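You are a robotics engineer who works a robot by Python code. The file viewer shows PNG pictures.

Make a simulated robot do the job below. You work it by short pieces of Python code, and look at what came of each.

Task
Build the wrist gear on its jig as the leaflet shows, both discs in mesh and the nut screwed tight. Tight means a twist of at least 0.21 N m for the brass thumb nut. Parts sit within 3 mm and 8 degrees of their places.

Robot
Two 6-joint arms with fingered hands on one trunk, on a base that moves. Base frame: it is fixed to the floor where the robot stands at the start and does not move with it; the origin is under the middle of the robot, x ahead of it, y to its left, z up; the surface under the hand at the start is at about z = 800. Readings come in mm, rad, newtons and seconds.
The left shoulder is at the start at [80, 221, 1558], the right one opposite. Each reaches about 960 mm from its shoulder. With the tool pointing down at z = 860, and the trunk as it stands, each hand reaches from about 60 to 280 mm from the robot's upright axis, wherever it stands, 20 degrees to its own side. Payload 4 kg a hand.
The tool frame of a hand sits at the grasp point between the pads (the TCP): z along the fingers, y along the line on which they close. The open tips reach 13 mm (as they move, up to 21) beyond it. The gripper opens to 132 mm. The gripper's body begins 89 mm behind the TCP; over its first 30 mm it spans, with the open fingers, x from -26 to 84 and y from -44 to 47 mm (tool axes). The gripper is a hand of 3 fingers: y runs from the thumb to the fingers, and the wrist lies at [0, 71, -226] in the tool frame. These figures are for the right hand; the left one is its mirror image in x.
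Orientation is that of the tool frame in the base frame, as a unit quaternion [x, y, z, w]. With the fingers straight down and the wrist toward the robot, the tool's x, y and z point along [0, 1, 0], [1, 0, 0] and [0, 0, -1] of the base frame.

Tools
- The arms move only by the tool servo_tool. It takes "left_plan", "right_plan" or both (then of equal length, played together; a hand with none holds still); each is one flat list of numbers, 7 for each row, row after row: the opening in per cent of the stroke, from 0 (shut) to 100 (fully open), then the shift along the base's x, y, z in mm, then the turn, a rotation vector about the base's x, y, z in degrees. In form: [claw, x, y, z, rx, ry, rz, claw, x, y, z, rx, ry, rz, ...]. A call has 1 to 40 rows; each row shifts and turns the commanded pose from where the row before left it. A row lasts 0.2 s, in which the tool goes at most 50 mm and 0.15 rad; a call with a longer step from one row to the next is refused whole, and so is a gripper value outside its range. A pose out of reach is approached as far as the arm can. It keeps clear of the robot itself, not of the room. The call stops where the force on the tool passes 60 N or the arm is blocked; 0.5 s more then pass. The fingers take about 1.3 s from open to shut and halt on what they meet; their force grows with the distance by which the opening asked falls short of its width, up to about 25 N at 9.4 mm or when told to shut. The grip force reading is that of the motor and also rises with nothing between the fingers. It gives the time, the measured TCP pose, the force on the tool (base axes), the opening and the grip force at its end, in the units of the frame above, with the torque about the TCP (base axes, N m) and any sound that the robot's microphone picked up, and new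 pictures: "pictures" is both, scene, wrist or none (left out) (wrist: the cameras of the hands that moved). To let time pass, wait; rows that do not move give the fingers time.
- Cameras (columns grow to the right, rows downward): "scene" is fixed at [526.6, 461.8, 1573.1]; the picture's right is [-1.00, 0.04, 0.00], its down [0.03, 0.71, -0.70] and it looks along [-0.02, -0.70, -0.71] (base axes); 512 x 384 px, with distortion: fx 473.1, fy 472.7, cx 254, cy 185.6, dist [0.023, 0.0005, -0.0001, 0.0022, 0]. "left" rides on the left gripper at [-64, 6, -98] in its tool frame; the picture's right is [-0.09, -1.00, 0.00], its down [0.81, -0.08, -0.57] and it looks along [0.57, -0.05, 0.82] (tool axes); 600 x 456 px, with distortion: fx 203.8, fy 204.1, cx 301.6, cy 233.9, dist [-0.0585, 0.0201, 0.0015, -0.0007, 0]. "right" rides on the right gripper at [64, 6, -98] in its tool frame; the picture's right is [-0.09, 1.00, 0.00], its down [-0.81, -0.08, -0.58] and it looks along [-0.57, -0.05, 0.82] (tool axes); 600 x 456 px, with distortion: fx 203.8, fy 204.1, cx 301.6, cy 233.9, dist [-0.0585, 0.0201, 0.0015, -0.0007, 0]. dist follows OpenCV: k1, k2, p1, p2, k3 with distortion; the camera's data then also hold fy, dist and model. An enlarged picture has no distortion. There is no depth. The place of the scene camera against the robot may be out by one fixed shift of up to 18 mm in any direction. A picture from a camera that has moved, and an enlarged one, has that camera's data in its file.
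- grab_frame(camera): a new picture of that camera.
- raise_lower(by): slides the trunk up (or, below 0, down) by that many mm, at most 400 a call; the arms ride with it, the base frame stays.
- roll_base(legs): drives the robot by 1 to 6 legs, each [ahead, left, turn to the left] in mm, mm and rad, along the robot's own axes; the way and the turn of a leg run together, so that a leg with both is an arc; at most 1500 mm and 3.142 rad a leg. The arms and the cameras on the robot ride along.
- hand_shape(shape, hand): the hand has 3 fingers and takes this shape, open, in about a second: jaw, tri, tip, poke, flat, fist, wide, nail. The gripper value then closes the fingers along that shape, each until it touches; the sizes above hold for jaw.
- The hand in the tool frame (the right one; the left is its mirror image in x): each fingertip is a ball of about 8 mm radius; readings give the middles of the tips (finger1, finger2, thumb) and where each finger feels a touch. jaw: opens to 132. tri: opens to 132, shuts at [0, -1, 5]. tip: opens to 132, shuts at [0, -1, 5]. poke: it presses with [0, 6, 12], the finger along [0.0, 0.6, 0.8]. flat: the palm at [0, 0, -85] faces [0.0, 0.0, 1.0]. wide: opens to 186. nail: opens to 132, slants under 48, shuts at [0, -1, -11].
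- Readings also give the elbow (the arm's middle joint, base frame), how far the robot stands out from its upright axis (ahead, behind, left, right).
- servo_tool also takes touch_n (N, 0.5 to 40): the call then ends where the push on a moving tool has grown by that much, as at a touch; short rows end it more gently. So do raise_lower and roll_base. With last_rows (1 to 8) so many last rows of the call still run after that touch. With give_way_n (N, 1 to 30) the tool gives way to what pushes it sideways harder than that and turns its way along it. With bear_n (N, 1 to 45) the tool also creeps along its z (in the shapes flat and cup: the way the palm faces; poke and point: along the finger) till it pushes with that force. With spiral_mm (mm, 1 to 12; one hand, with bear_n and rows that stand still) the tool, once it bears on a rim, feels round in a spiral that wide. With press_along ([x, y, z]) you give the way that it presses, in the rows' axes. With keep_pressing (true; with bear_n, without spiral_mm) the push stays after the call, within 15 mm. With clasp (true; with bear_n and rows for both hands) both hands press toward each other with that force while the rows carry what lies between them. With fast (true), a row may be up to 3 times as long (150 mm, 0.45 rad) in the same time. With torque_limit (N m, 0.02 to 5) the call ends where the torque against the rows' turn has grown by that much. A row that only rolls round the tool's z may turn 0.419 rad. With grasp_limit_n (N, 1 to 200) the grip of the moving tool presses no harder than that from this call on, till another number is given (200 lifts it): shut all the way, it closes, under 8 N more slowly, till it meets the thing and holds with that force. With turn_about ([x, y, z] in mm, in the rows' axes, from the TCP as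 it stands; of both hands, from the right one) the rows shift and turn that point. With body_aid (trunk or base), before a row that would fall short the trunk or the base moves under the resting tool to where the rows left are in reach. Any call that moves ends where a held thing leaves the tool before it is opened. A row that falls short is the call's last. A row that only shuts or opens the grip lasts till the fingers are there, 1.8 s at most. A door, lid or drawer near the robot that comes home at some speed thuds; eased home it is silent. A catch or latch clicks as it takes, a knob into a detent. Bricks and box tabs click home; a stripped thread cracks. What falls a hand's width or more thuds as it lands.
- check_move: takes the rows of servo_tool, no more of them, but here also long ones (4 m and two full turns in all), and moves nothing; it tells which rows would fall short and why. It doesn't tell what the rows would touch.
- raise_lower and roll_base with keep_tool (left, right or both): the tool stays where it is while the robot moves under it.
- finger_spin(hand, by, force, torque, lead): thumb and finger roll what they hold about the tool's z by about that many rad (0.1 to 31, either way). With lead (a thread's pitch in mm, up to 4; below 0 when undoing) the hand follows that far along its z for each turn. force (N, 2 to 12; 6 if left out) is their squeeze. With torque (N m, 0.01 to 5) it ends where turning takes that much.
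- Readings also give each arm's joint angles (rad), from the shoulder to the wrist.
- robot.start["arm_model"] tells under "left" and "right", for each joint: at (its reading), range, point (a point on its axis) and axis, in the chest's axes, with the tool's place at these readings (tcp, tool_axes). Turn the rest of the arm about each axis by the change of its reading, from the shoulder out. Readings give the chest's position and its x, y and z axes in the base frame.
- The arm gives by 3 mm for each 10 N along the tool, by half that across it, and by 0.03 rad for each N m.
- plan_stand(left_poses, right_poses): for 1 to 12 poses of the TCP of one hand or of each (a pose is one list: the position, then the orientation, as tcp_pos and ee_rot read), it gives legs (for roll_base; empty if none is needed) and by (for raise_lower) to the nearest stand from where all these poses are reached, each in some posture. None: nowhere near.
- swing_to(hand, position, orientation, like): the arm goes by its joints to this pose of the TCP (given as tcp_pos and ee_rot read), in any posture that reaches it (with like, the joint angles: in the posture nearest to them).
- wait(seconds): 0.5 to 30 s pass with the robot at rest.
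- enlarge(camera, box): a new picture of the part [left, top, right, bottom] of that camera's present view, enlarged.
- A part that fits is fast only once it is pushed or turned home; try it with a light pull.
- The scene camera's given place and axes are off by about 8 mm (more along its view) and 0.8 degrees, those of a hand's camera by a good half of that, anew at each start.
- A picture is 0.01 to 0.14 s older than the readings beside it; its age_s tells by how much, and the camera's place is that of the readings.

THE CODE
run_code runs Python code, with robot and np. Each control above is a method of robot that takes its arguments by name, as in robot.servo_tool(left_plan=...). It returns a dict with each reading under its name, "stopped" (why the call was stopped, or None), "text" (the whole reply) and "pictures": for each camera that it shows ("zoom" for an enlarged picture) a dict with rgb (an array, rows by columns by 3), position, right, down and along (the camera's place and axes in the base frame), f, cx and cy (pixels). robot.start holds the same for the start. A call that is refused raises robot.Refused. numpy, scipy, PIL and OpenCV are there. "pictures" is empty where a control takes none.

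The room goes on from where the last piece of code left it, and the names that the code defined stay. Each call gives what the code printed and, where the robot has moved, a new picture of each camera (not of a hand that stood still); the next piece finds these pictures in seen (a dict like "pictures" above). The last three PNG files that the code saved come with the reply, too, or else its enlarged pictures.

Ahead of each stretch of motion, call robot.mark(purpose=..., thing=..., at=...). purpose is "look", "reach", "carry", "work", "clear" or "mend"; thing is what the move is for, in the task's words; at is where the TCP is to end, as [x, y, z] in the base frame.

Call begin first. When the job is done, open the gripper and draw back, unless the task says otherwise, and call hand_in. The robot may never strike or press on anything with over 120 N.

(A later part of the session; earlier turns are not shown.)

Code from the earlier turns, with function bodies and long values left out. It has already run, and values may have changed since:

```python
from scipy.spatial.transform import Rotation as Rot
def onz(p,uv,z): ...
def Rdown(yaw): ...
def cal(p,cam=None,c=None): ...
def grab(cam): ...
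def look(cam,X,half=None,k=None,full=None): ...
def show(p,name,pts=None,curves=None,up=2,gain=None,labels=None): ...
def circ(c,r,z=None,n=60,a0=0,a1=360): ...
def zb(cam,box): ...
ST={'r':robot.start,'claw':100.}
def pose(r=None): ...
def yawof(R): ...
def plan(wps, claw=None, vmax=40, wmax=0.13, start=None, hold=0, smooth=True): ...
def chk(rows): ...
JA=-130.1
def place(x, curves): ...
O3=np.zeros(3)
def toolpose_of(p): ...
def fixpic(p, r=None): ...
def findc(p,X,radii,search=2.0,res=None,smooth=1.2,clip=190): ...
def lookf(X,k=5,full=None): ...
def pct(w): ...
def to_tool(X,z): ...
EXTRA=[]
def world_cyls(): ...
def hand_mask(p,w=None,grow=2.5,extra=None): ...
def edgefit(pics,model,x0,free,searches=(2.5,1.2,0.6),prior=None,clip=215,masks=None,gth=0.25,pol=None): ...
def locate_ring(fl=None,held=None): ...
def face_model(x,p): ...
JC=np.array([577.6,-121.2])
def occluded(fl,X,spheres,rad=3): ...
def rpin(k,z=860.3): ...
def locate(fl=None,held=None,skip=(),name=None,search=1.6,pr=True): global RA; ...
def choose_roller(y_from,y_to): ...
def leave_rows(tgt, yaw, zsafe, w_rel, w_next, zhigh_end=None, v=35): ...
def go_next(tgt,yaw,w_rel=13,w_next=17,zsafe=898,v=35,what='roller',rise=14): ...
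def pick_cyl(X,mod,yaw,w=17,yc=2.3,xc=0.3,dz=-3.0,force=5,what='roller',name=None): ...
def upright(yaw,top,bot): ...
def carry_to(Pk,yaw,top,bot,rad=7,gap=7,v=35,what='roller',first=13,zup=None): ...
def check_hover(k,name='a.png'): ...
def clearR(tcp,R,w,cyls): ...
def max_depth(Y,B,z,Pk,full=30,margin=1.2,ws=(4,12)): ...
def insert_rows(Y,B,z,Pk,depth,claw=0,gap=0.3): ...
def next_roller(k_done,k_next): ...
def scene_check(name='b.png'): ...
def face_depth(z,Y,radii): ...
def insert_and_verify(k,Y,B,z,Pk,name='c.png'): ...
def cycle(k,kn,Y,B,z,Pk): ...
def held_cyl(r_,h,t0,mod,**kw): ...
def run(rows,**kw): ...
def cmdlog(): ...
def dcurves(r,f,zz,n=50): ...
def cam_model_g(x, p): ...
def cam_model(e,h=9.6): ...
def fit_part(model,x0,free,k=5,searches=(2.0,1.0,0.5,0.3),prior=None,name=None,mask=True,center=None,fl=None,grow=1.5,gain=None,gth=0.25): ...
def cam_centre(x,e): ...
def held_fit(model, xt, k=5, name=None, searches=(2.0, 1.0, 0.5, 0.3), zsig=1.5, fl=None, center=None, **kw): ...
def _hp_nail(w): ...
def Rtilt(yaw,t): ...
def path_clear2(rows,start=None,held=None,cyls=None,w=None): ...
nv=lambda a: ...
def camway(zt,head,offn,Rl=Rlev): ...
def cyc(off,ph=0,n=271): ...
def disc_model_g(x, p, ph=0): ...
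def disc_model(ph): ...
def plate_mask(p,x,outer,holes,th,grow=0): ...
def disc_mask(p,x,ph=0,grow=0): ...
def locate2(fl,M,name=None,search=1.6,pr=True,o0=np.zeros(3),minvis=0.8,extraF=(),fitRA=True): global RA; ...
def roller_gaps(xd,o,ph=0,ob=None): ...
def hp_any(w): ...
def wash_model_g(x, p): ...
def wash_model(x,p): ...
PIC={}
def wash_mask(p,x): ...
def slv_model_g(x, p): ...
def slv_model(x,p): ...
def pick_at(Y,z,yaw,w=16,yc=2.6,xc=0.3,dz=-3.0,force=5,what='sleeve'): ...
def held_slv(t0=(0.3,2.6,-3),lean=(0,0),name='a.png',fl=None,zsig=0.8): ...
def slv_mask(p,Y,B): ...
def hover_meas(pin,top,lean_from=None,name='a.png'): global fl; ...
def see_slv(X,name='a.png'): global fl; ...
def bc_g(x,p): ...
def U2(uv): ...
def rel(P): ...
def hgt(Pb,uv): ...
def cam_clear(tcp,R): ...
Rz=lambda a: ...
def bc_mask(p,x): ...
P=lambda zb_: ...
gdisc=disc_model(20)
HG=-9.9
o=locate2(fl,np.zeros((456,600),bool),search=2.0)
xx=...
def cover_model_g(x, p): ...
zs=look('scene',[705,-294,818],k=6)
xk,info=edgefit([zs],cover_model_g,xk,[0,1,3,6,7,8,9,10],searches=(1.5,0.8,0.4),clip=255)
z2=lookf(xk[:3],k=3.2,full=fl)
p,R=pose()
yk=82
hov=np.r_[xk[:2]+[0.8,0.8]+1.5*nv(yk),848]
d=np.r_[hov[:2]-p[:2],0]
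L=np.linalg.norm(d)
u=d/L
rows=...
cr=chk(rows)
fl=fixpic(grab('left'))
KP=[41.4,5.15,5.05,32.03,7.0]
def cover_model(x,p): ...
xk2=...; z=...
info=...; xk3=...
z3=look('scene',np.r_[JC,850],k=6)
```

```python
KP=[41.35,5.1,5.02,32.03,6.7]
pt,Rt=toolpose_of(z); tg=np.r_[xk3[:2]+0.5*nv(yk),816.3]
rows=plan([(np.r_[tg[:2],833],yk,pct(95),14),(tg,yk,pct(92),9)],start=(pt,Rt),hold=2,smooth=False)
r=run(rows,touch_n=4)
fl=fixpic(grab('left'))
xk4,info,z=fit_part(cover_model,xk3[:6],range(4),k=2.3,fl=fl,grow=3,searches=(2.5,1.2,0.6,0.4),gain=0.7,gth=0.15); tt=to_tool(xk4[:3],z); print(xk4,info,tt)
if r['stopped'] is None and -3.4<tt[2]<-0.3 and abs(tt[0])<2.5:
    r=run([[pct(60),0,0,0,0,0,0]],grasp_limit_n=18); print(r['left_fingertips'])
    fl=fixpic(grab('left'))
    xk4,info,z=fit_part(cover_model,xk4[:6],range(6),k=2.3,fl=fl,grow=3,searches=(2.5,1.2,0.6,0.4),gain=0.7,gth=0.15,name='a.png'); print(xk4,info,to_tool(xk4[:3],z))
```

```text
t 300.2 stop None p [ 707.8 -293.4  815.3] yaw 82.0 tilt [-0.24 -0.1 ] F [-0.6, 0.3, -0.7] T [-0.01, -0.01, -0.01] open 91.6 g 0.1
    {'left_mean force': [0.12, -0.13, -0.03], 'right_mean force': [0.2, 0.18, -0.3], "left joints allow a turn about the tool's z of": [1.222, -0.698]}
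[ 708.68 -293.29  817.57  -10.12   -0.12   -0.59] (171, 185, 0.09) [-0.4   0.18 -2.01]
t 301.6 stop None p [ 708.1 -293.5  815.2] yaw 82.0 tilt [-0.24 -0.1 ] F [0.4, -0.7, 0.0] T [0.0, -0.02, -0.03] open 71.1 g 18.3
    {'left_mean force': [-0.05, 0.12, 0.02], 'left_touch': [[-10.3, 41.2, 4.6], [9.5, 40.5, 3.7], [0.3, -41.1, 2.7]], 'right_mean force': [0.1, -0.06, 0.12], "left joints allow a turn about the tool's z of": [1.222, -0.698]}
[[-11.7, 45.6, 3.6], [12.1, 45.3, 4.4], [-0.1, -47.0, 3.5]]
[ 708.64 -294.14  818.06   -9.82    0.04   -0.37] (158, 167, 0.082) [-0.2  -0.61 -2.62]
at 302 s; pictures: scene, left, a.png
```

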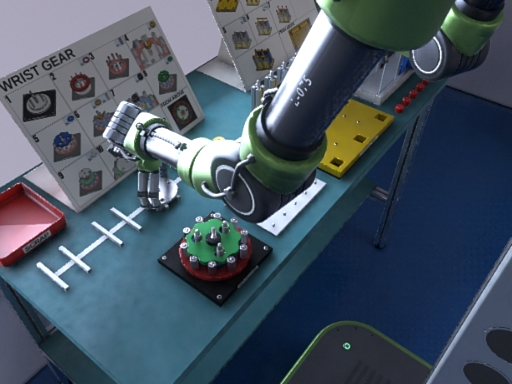

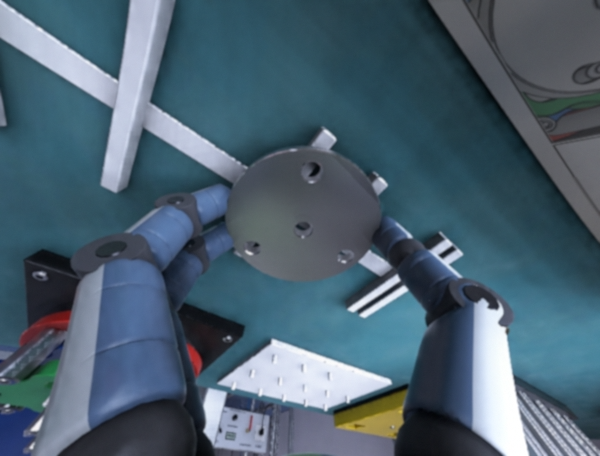

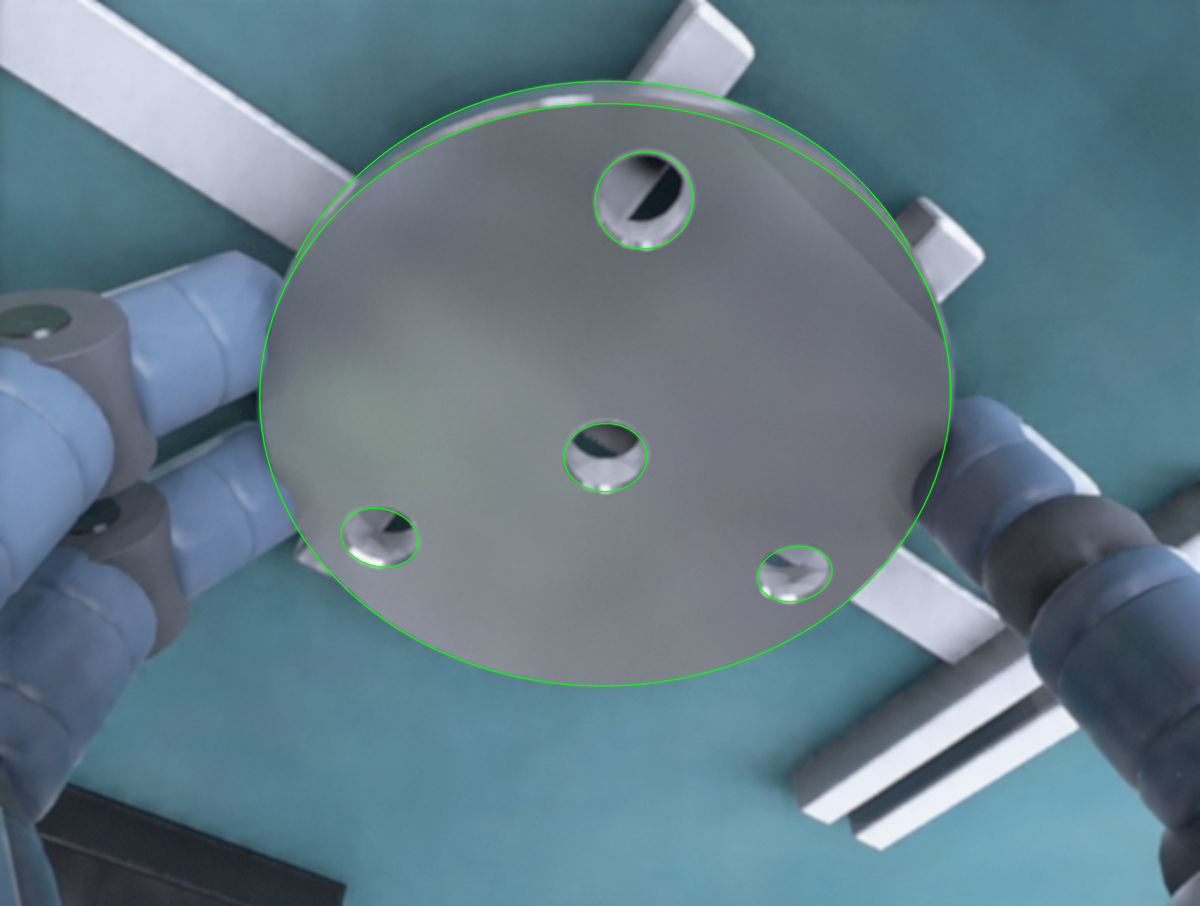

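```python
pt,Rt=toolpose_of(z); kt=np.r_[to_tool(xk4[:3],z),xk4[3]-yawof(Rt)]; print(kt)
HK=JA+120; y1=HK-kt[3]; R1=Rdown(y1)
tg=np.r_[JC+[0.4,0.0],904]-R1@kt[:3]
d=np.r_[tg[:2]-pt[:2],0]; L=np.linalg.norm(d); u=d/L
rows=plan([(pt+[0,0,14],None,None,7),(pt+u*6+[0,0,42],None,None,20),(np.r_[(pt+u*50)[:2],892],R1,None,30),(np.r_[(pt+u*110)[:2],908],R1,None,32),(np.r_[(tg-u*14)[:2],906],R1,None,30),(tg,R1,None,11)],start=(pt,Rt),hold=2)
print(len(rows),path_clear2(rows,start=(pt,Rt),held=(0,-0.6,6,42)),tg); cr=chk(rows); assert 'every row is in reach' in cr['text']
robot.mark(purpose='carry',thing='steel cover',at=[float(tg[0]),float(tg[1]),872.0])
r=run(rows); print(r['left_fingertips'])
fl=fixpic(grab('left'))
xk5,kt,z=held_fit(cover_model,kt,k=2.3,name='a.png',fl=fl,grow=3,gain=0.7,gth=0.15)
def cover_mask(p,x): return plate_mask(p,x,circ(O3,42,0),[],7)
o=locate2(fl,cover_mask(fl,xk5),name='b.png',search=2.5)
print('rel',xk5[:2]-JC-o[:2],xk5[3]-HK,'top',xk5[2]-o[2])
z3=look('scene',np.r_[JC,875],k=4.8); show(z3,'c.png')
```

```text
[ -0.2   -0.61  -2.62 -91.78]
15 [101. 101. 100.  97.  80.  64.  44.  35.  16.  10.   9.   6.   4.   4.   4.] [ 577.89 -120.57  901.38]
every row is in reach
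left fingertips at the last pose, as now bent (base frame): [[594.0, -77.0, 897.0], [571.0, -75.0, 897.0], [569.0, -168.0, 899.0]]
t 305.0 stop None p [ 575.6 -121.4  900.8] yaw 81.4 tilt [-0.24 -0.1 ] F [0.5, -0.2, -1.3] T [-0.01, -0.03, 0.05] open 71.1 g 18.3
    {'left_mean force': [-0.22, 0.06, -1.4], 'left_touch': [[-10.3, 40.8, 3.3], [10.1, 40.5, 4.1], [0.0, -40.3, 3.4]], 'right_mean force': [-0.02, -0.1, 0.13], "left joints allow a turn about the tool's z of": [1.047, -0.524]}
[[-11.7, 45.6, 3.6], [12.1, 45.3, 4.4], [-0.1, -47.0, 3.5]]
held [ 577.38 -122.13  903.83  -10.6     0.33    1.4 ] (163, 178, 0.088) tool [ -0.4   -0.58  -2.61 -91.98]
locate off [ 0.74  0.15 -0.18] RA 49.97 ['s_top', 's_left', 'r0', 'r7', 'r8', 'r9'] res [0.2 0.1 0.1 0.3 0.3 0.2]
rel [-0.96 -1.08] -0.4957537791679396 top 904.0098591927283
at 305 s; pictures: scene, left, a.png, b.png, c.png
```

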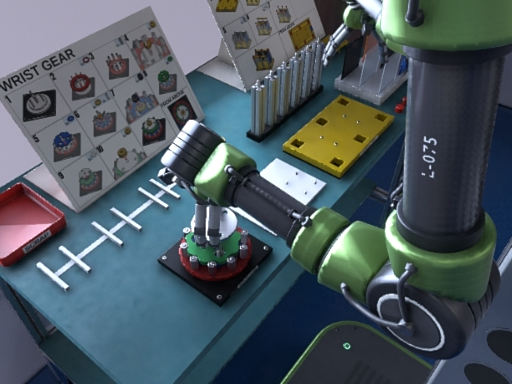

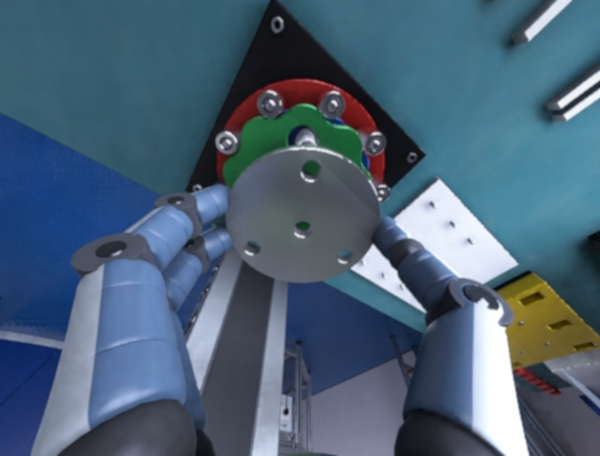

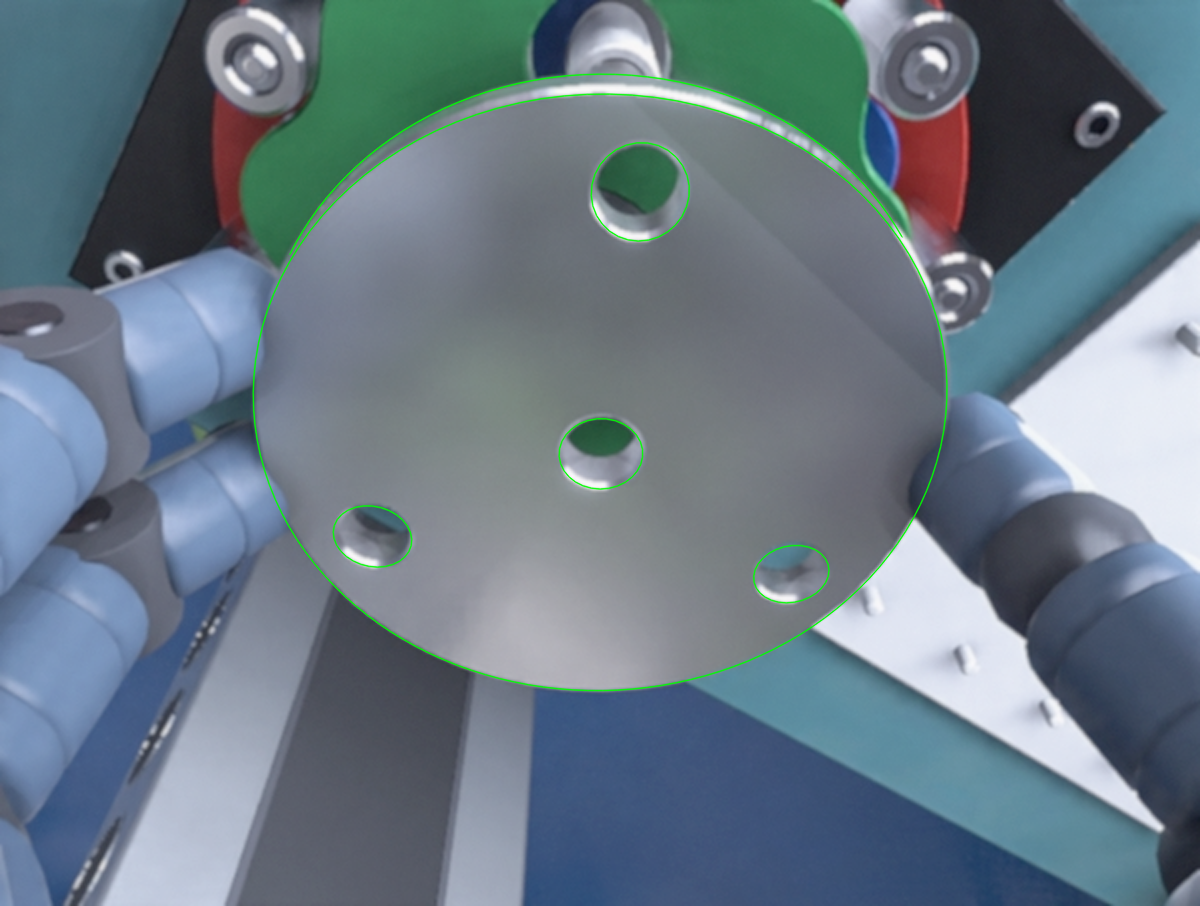

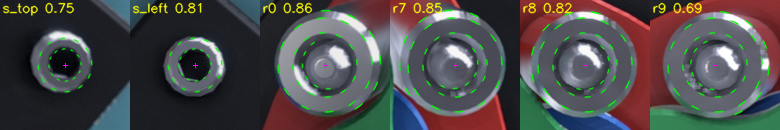

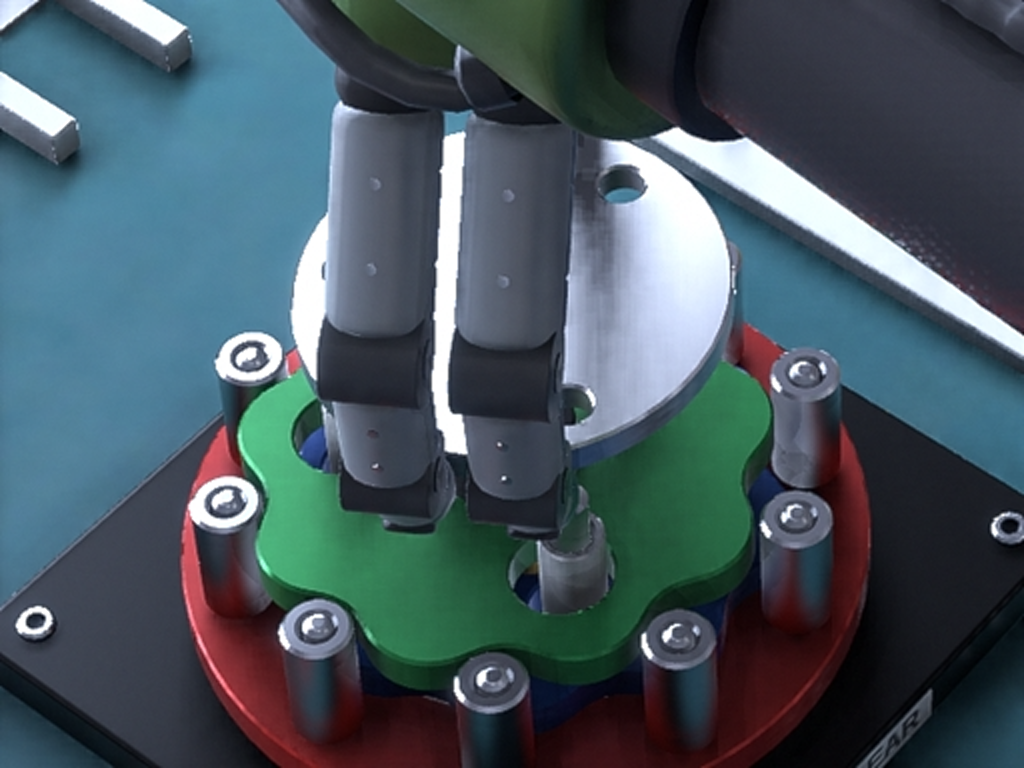

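```python
pt,Rt=toolpose_of(fl); d=0.65*(JC+o[:2]-xk5[:2])
Rl=Rot.from_rotvec([-0.7*xk5[4],-0.7*xk5[5],-(xk5[3]-HK)],degrees=True).as_matrix()
zt=pt[2]-(xk5[2]-o[2]-889.0)
rows=plan([(pt+np.r_[d,-3],Rl@Rt,None,1.8),(np.r_[pt[:2]+d,zt],Rl@Rt,None,2.6)],start=(pt,Rt),hold=2,smooth=False)
r=run(rows,touch_n=3.5)
fl=fixpic(grab('left'))
xk5,kt,z=held_fit(cover_model,kt,k=2.3,name='a.png',fl=fl,grow=3,gain=0.7,gth=0.15)
o=locate2(fl,cover_mask(fl,xk5),name='b.png',search=2.5)
print('rel',xk5[:2]-JC-o[:2],xk5[3]-HK,'top',xk5[2]-o[2])
```

```text
t 307.0 stop None p [ 576.2 -120.5  887.4] yaw 82.2 tilt [ 1.14 -0.19] F [-0.2, -0.6, -0.9] T [-0.01, -0.01, 0.03] open 70.6 g 18.6
    {'left_mean force': [0.39, -0.13, -1.15], 'left_touch': [[-10.3, 40.8, 4.8], [10.6, 41.4, 4.3], [-0.5, -41.5, 3.0]], 'right_mean force': [-0.13, 0.38, 0.08], "left joints allow a turn about the tool's z of": [1.222, -0.524]}
held [ 577.04 -120.2   889.75   -9.6     0.06    0.27] (158, 167, 0.086) tool [ -0.4   -0.57  -2.57 -91.83]
locate off [-0.14  0.   -0.56] RA 50.01 ['s_top', 's_left', 'r0', 'r7', 'r8', 'r9'] res [0.2 0.1 0.1 0.2 0.3 0.2]
rel [-0.42  1.  ] 0.5021836113553508 top 890.315093771741
at 307 s; pictures: scene, left, a.png, b.png
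```

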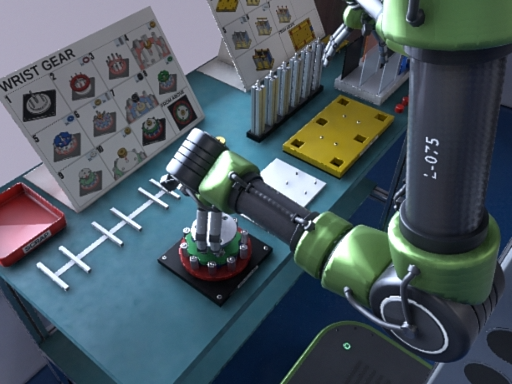

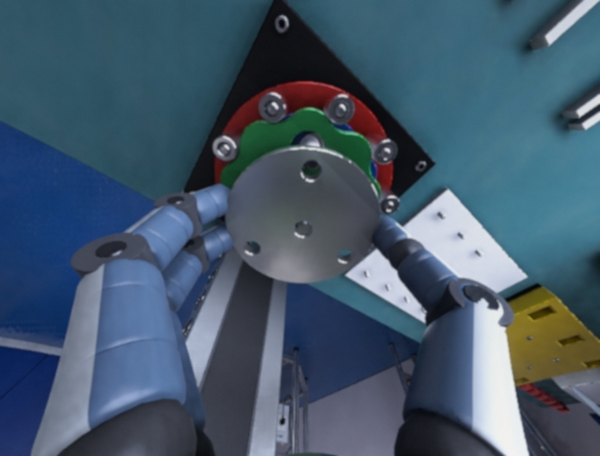

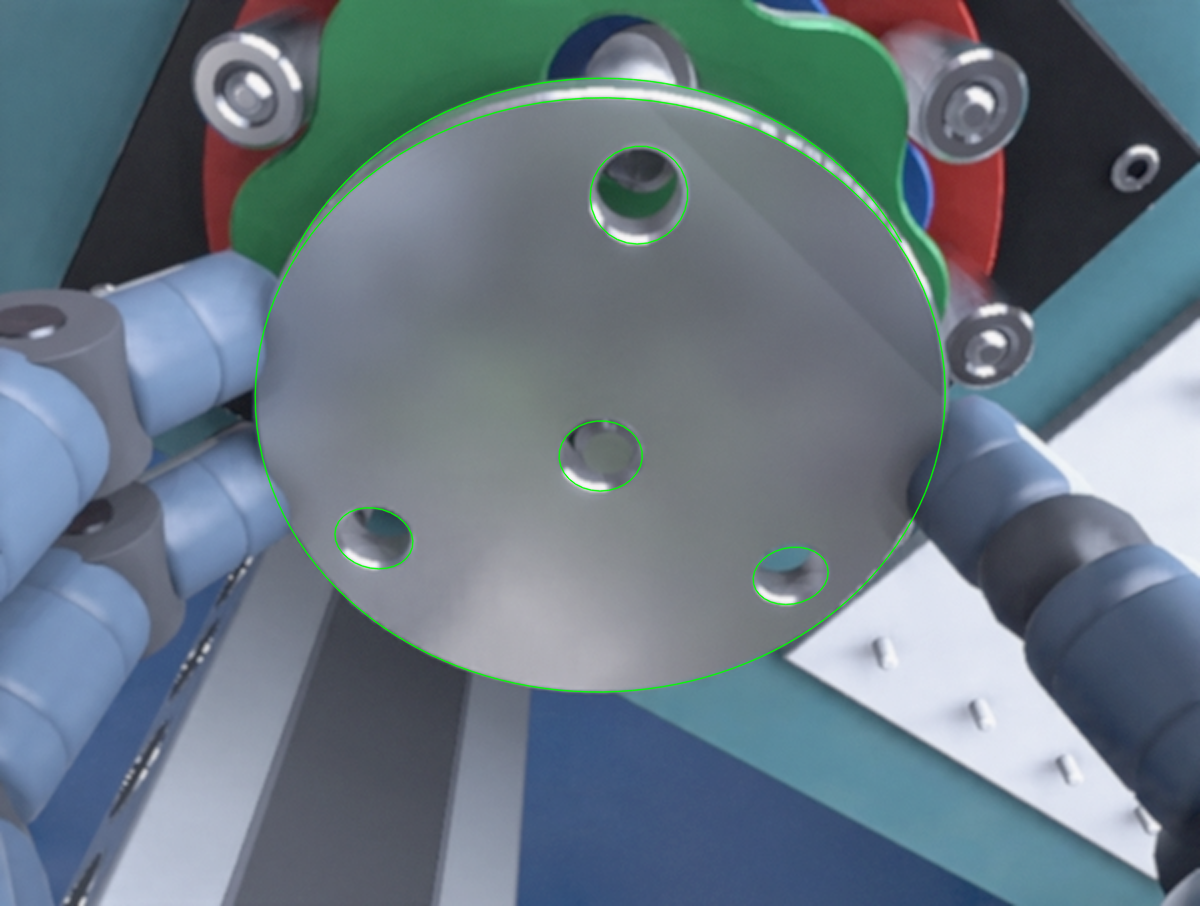

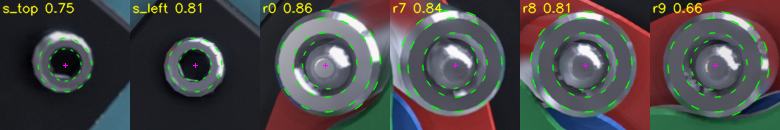

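```python
c=ST['claw']
rows=[[c,0.15,-0.4,-2,0,0,-0.25]]+[[c,0,0,-2.3,0,0,0]]*5+[[c,0,0,-1.5,0,0,0]]+[[c,0,0,-1,0,0,0]]*3+[[c,0,0,0,0,0,0]]
r=run(rows,touch_n=4)
fl=fixpic(grab('left'))
xk5,kt,z=held_fit(cover_model,kt,k=2.3,name='a.png',fl=fl,grow=3,gain=0.7,gth=0.15)
o=locate2(fl,cover_mask(fl,xk5),search=2.5)
print('rel',xk5[:2]-JC-o[:2],xk5[3]-HK,'top',xk5[2]-o[2])
z3=look('scene',np.r_[JC,865],k=6); show(z3,'c.png')
```

```text
t 309.5 stop stopped in row 10 (left hand): the force on the tool changed by as much as was asked; the commanded pose now lies on the row's line, as far along as the tool got p [ 577.4 -120.9  871.5] yaw 81.7 tilt [ 1.12 -0.43] F [2.4, 1.1, -0.4] T [0.03, -0.05, -0.08] open 70.6 g 18.0
    {'left_touch': [[-10.1, 40.5, 4.4], [10.1, 41.1, 3.7], [-0.2, -41.3, 3.6]], "left joints allow a turn about the tool's z of": [1.222, -0.524], 'stopped in row 10 (left hand)': "the force on the tool changed by as much as was asked; the commanded pose now lies on the row's line, as far along as the tool got"}
held [ 578.25 -121.7   873.98   -9.99    0.01    0.2 ] (154, 168, 0.088) tool [ -0.42  -0.37  -2.22 -91.72]
locate off [ 0.97 -0.58  0.07] RA 50.09 ['s_top', 's_left', 'r0', 'r5', 'r7', 'r8', 'r9'] res [0.3 0.1 0.3 0.1 0.2 0.3 0.2]
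rel [-0.32  0.07] 0.11244633030953288 top 873.9018182639854
at 310 s; pictures: scene, left, a.png, c.png
```

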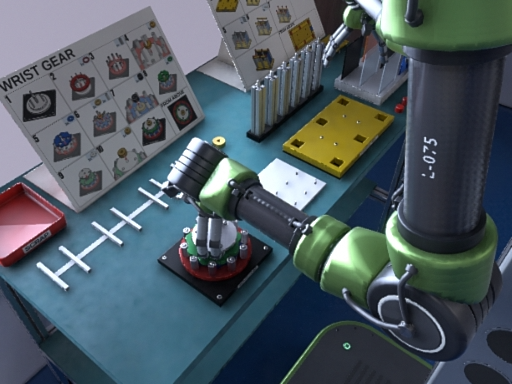

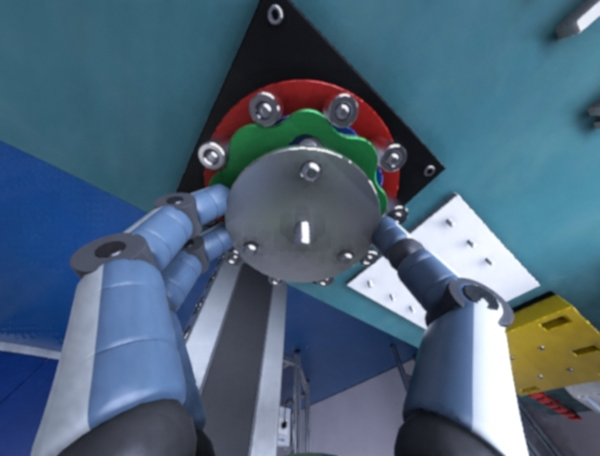

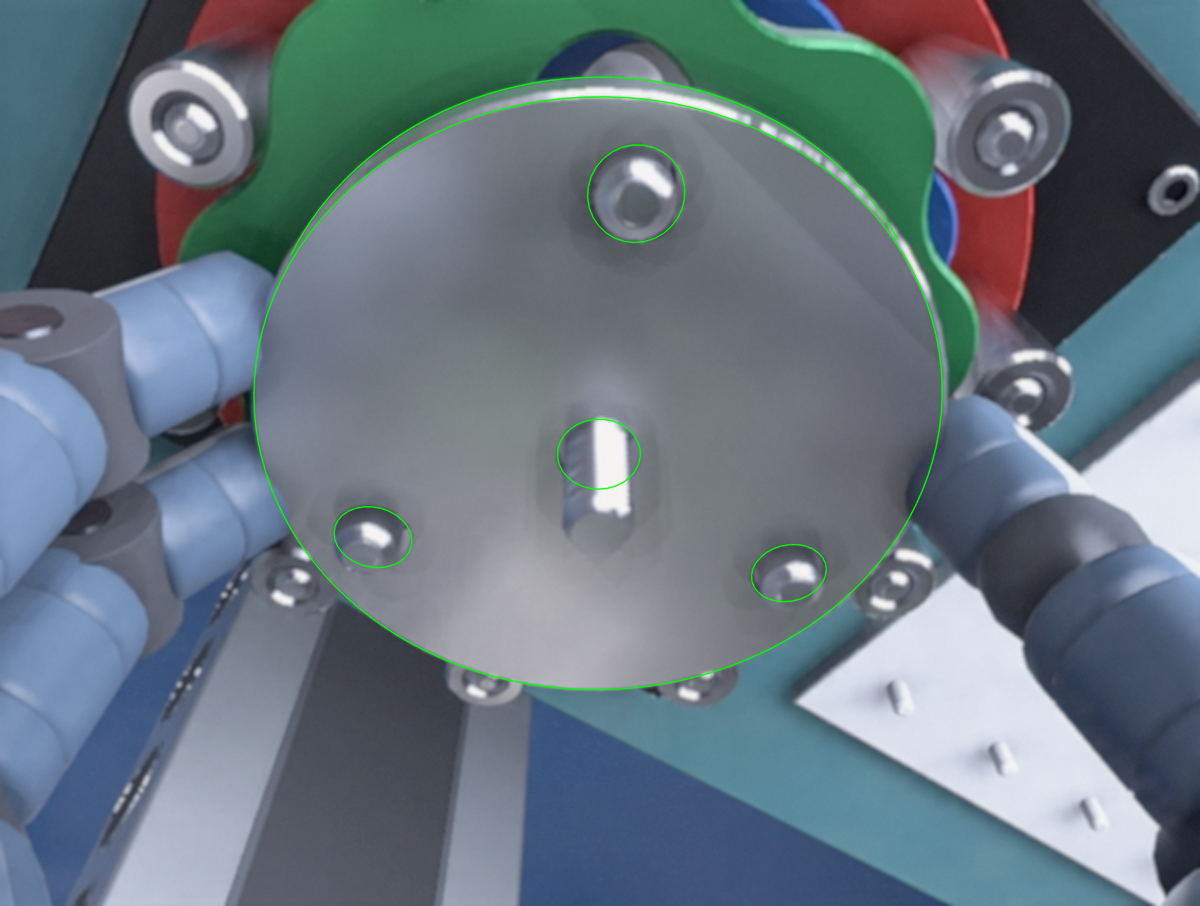

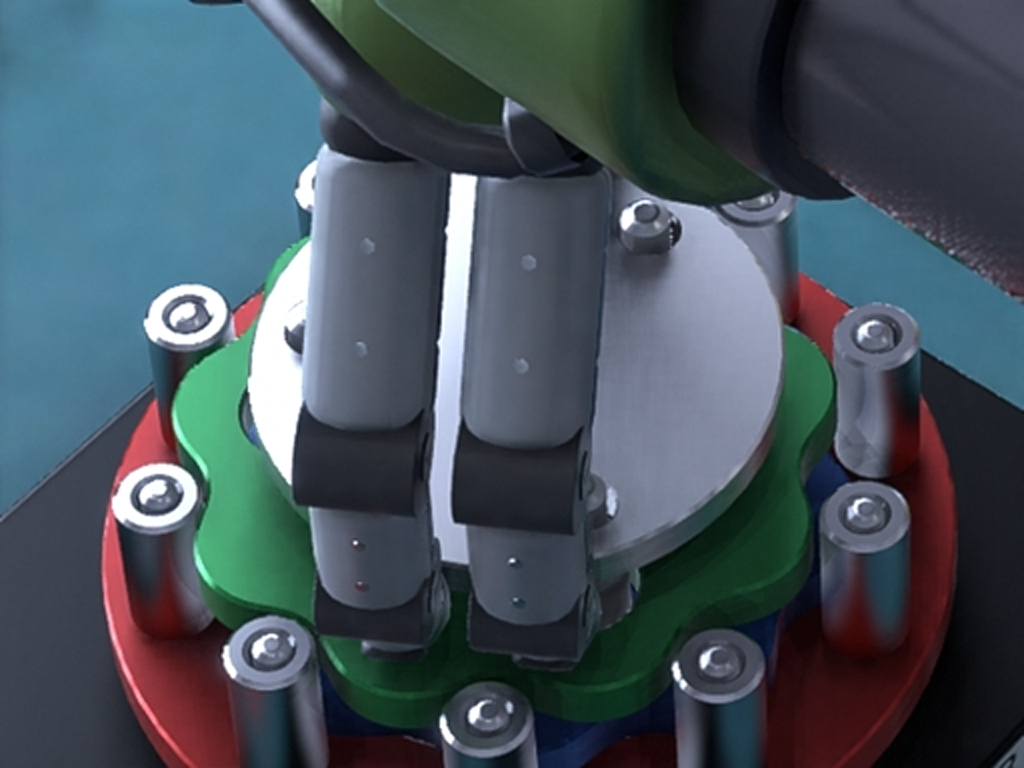

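```python
p,R=pose()
robot.mark(purpose='clear',thing='steel cover',at=[float(v) for v in p+[0,0,30]])
r=run([[pct(88),0,0,0.3,0,0,0]])
EXTRA.append([*JC,873.9,42])
zs=look('scene',[577,-458,812],k=6); Yn,uv,sc_=findc(zs,[577,-458,816.3],[4.3,14.3],search=4,clip=255); print('nut (scene)',Yn,sc_); show(zs,'c.png',curves=[circ(Yn,15),circ(Yn,4.3),circ(Yn-[0,0,16],15)])
p,R=pose(); yn=84
hov=np.r_[Yn[:2]+[1.5,0.5],838]
d=np.r_[hov[:2]-p[:2],0]; L=np.linalg.norm(d); u=d/L
rows=plan([(p+[0,0,14],R,pct(88),12),(np.r_[(p+u*8)[:2],909],yn,pct(86),24),(np.r_[(p+u*110)[:2],908],yn,pct(70),40),(np.r_[(hov-u*25)[:2],852],yn,pct(34),42),(hov,yn,pct(34),16)],hold=2)
print(len(rows),path_clear2(rows)); cr=chk(rows); assert 'every row is in reach' in cr['text']
robot.mark(purpose='reach',thing='brass thumb nut',at=[float(hov[0]),float(hov[1]),809.0])
r=run(rows); print(r['left_fingertips'])
fl=fixpic(grab('left')); z=lookf(Yn-[0,0,4],k=5,full=fl); show(z,'a.png',gain=0.6)
z3=look('scene',np.r_[JC,860],k=6); show(z3,'b.png')
```

```text
t 310.9 stop None p [ 575.3 -122.2  871.8] yaw 82.1 tilt [ 1.02 -0.19] F [0.2, 0.3, -0.4] T [0.0, 0.03, 0.01] open 86.7 g 0.0
    {"left joints allow a turn about the tool's z of": [1.222, -0.524]}
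nut (scene) [ 575.03 -462.24  816.3 ] 0.6367012283865132
15 [  0.   1.   8.   5.  13.  25.  43.  73. 107. 138. 170. 194. 204. 209. 209.]
every row is in reach
left fingertips at the last pose, as now bent (base frame): [[595.0, -410.0, 833.0], [571.0, -407.0, 833.0], [572.0, -513.0, 834.0]]
t 314.3 stop None p [ 576.6 -459.1  836.2] yaw 83.8 tilt [ 0.1  -0.23] F [-0.1, 0.5, 0.2] T [-0.01, 0.02, -0.02] open 33.5 g 0.0
    {'left_mean force': [0.03, -0.35, -0.18], 'right_mean force': [0.3, 0.03, 0.46], "left joints allow a turn about the tool's z of": [0.524, -0.175]}
[[-12.5, 24.4, -11.7], [11.7, 24.3, -10.9], [0.7, -25.2, -12.5]]
at 314 s; pictures: scene, left, c.png, a.png, b.png
```

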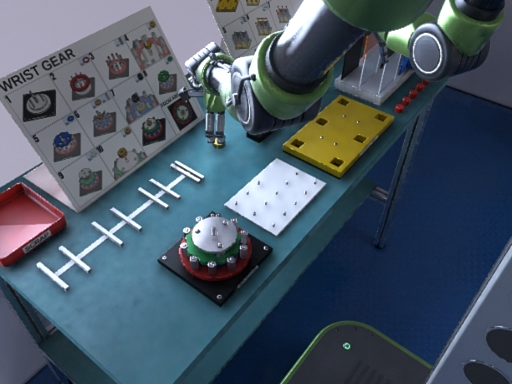

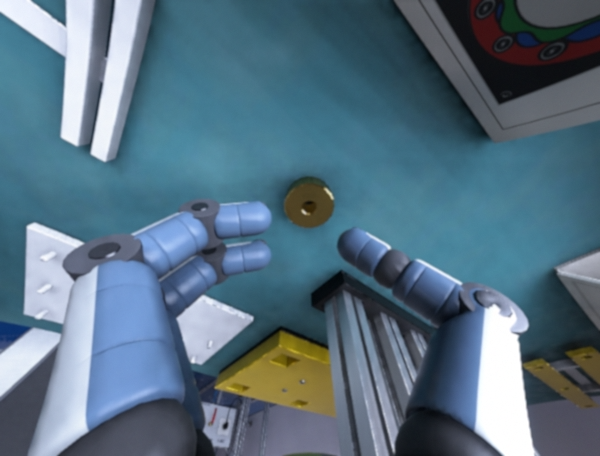

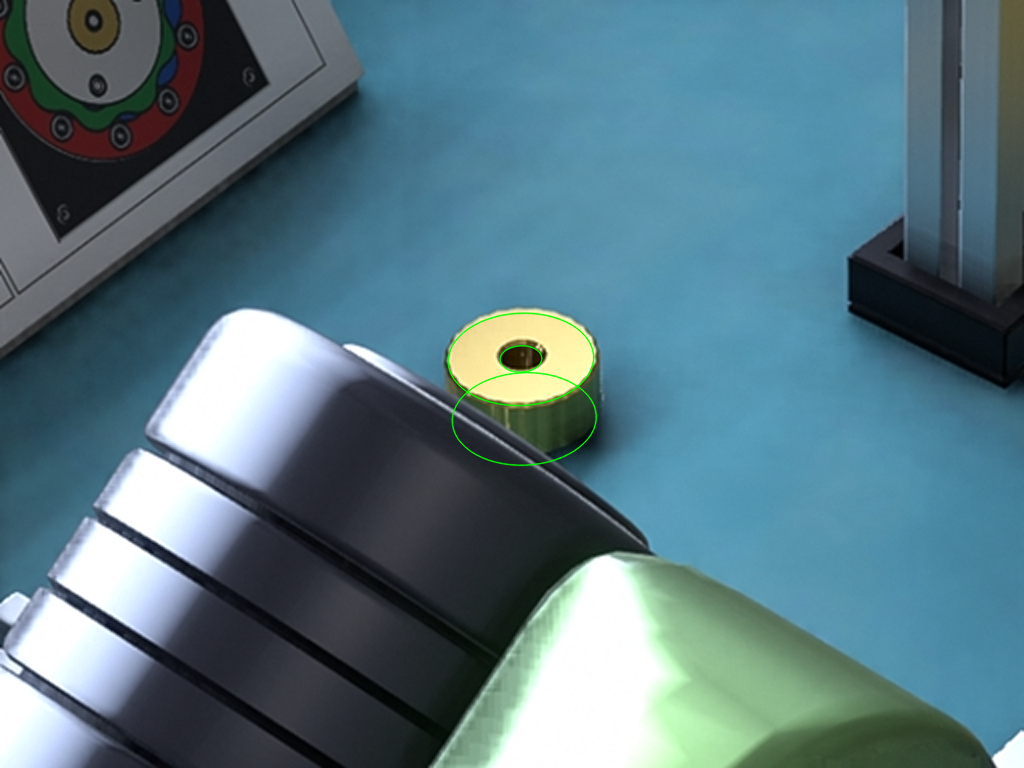

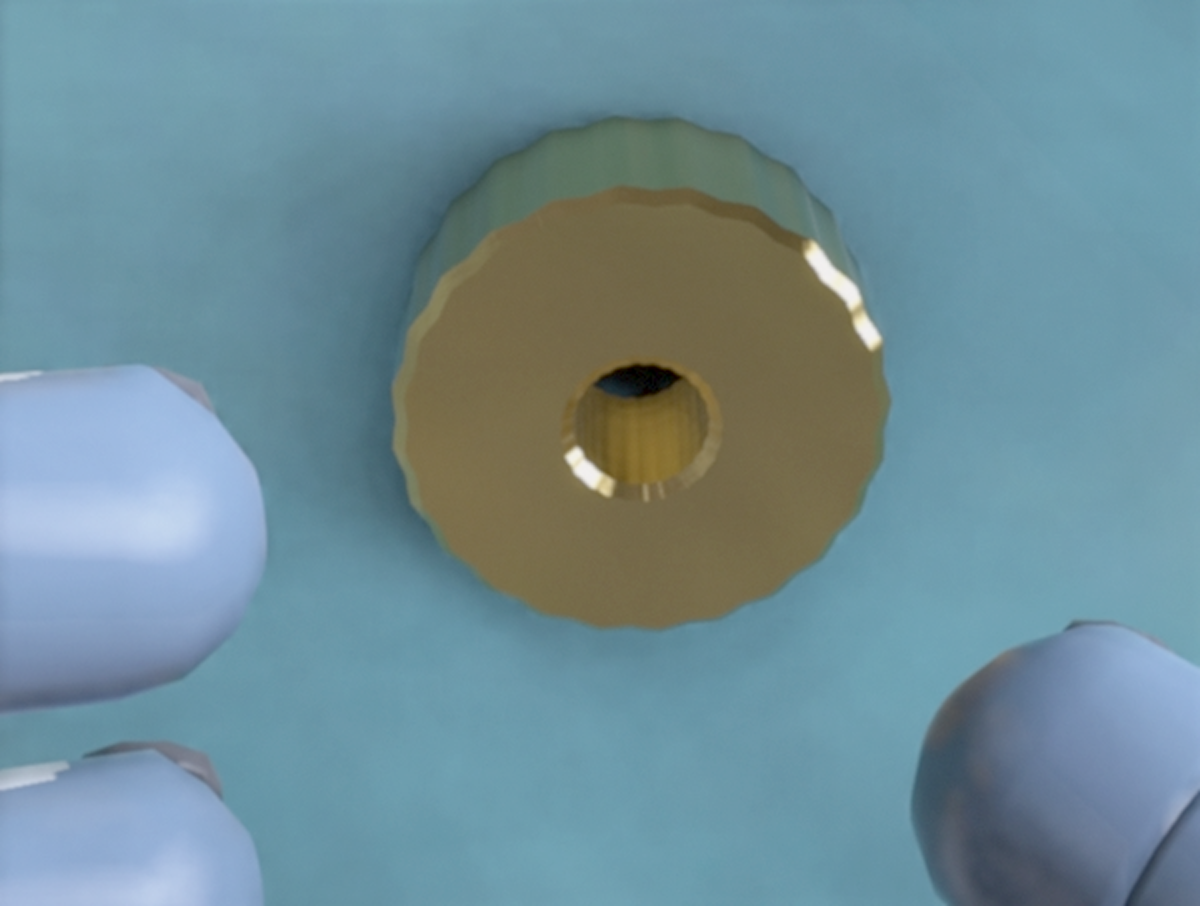

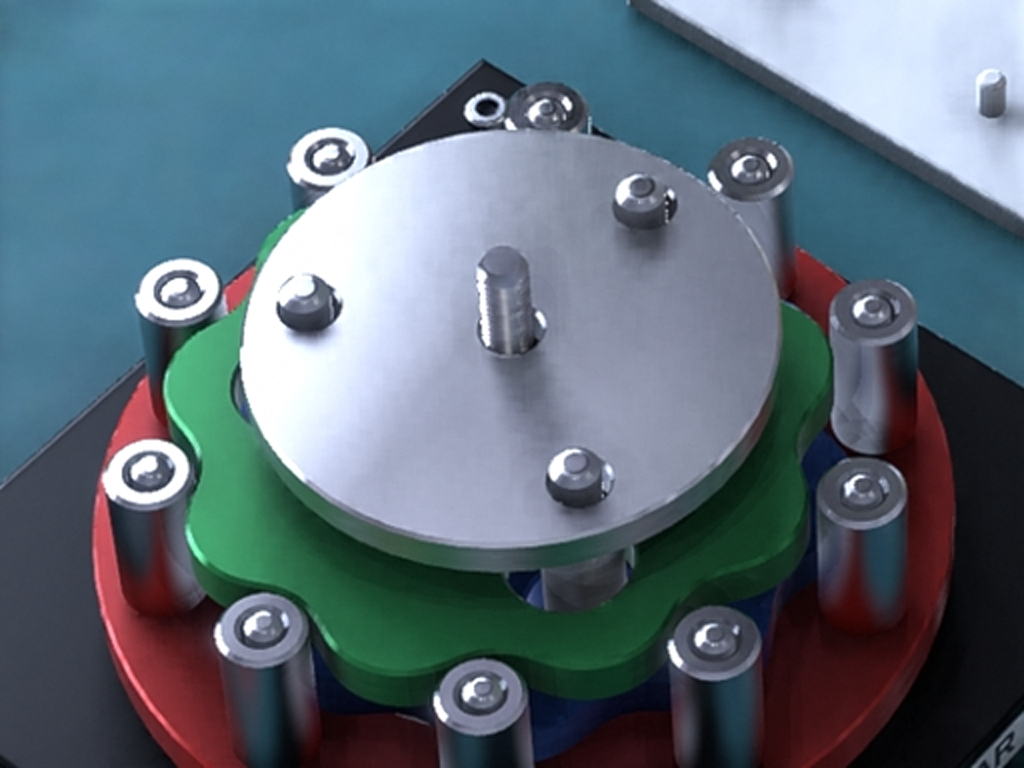

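```python
def nut_model_g(x,p):
    # centre top(3), -, tx,ty, R, rtop, h, r
    R=(Rot.from_rotvec([x[4],x[5],0],degrees=True)).as_matrix(); Cl=(cal(p)['position']-x[:3])@R; az=np.degrees(np.arctan2(Cl[1],Cl[0]))
    cs=[circ(O3,x[6],-0.8,n=70,a0=az-80,a1=az+80),circ(O3,x[7],0,n=50),circ(O3,x[6],-(x[8]-0.8),n=60,a0=az-65,a1=az+65),circ(O3,x[6]-0.8,0,n=50,a0=az+130,a1=az+230),circ(O3,x[9],-0.8,n=30,a0=az+105,a1=az+255)]
    return place(np.r_[x[:3],0,x[4:6]],cs)
X0=onz(cal(z),[[642/2,430/2]],814.8)[0]; print(X0)
xn,info=edgefit([z],nut_model_g,[*X0,0,0,0,15.9,5.1,14,4.3],[0,1,6,7,8,9],searches=(1.2,0.8,0.6),clip=255,gth=0.1); print(xn,info,to_tool(xn[:3],z))
show(z,'a.png',curves=nut_model_g(xn,z),gain=0.6)
x1,info=edgefit([PIC['nut1']],nut_model_g,xn,[0,1],searches=(2.5,1.2,0.6),clip=255,gth=0.1); print(x1,info); show(PIC['nut1'],'b.png',curves=nut_model_g(x1,PIC['nut1']),gain=0.6)
zs2=look('scene',np.r_[JC,884],k=12); show(zs2,'c.png')
```

```text
[ 578.36 -464.97  814.8 ]
[ 578.3  -464.9   814.8     0.      0.      0.     16.16    4.73   14.11    4.3 ] (191, 204, 0.091) [-0.89 -4.91 22.02]
[ 577.48 -465.06  814.8     0.      0.      0.     16.16    4.73   14.11    4.3 ] (131, 142, 0.099)
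at 314 s; pictures: a.png, b.png, c.png
```

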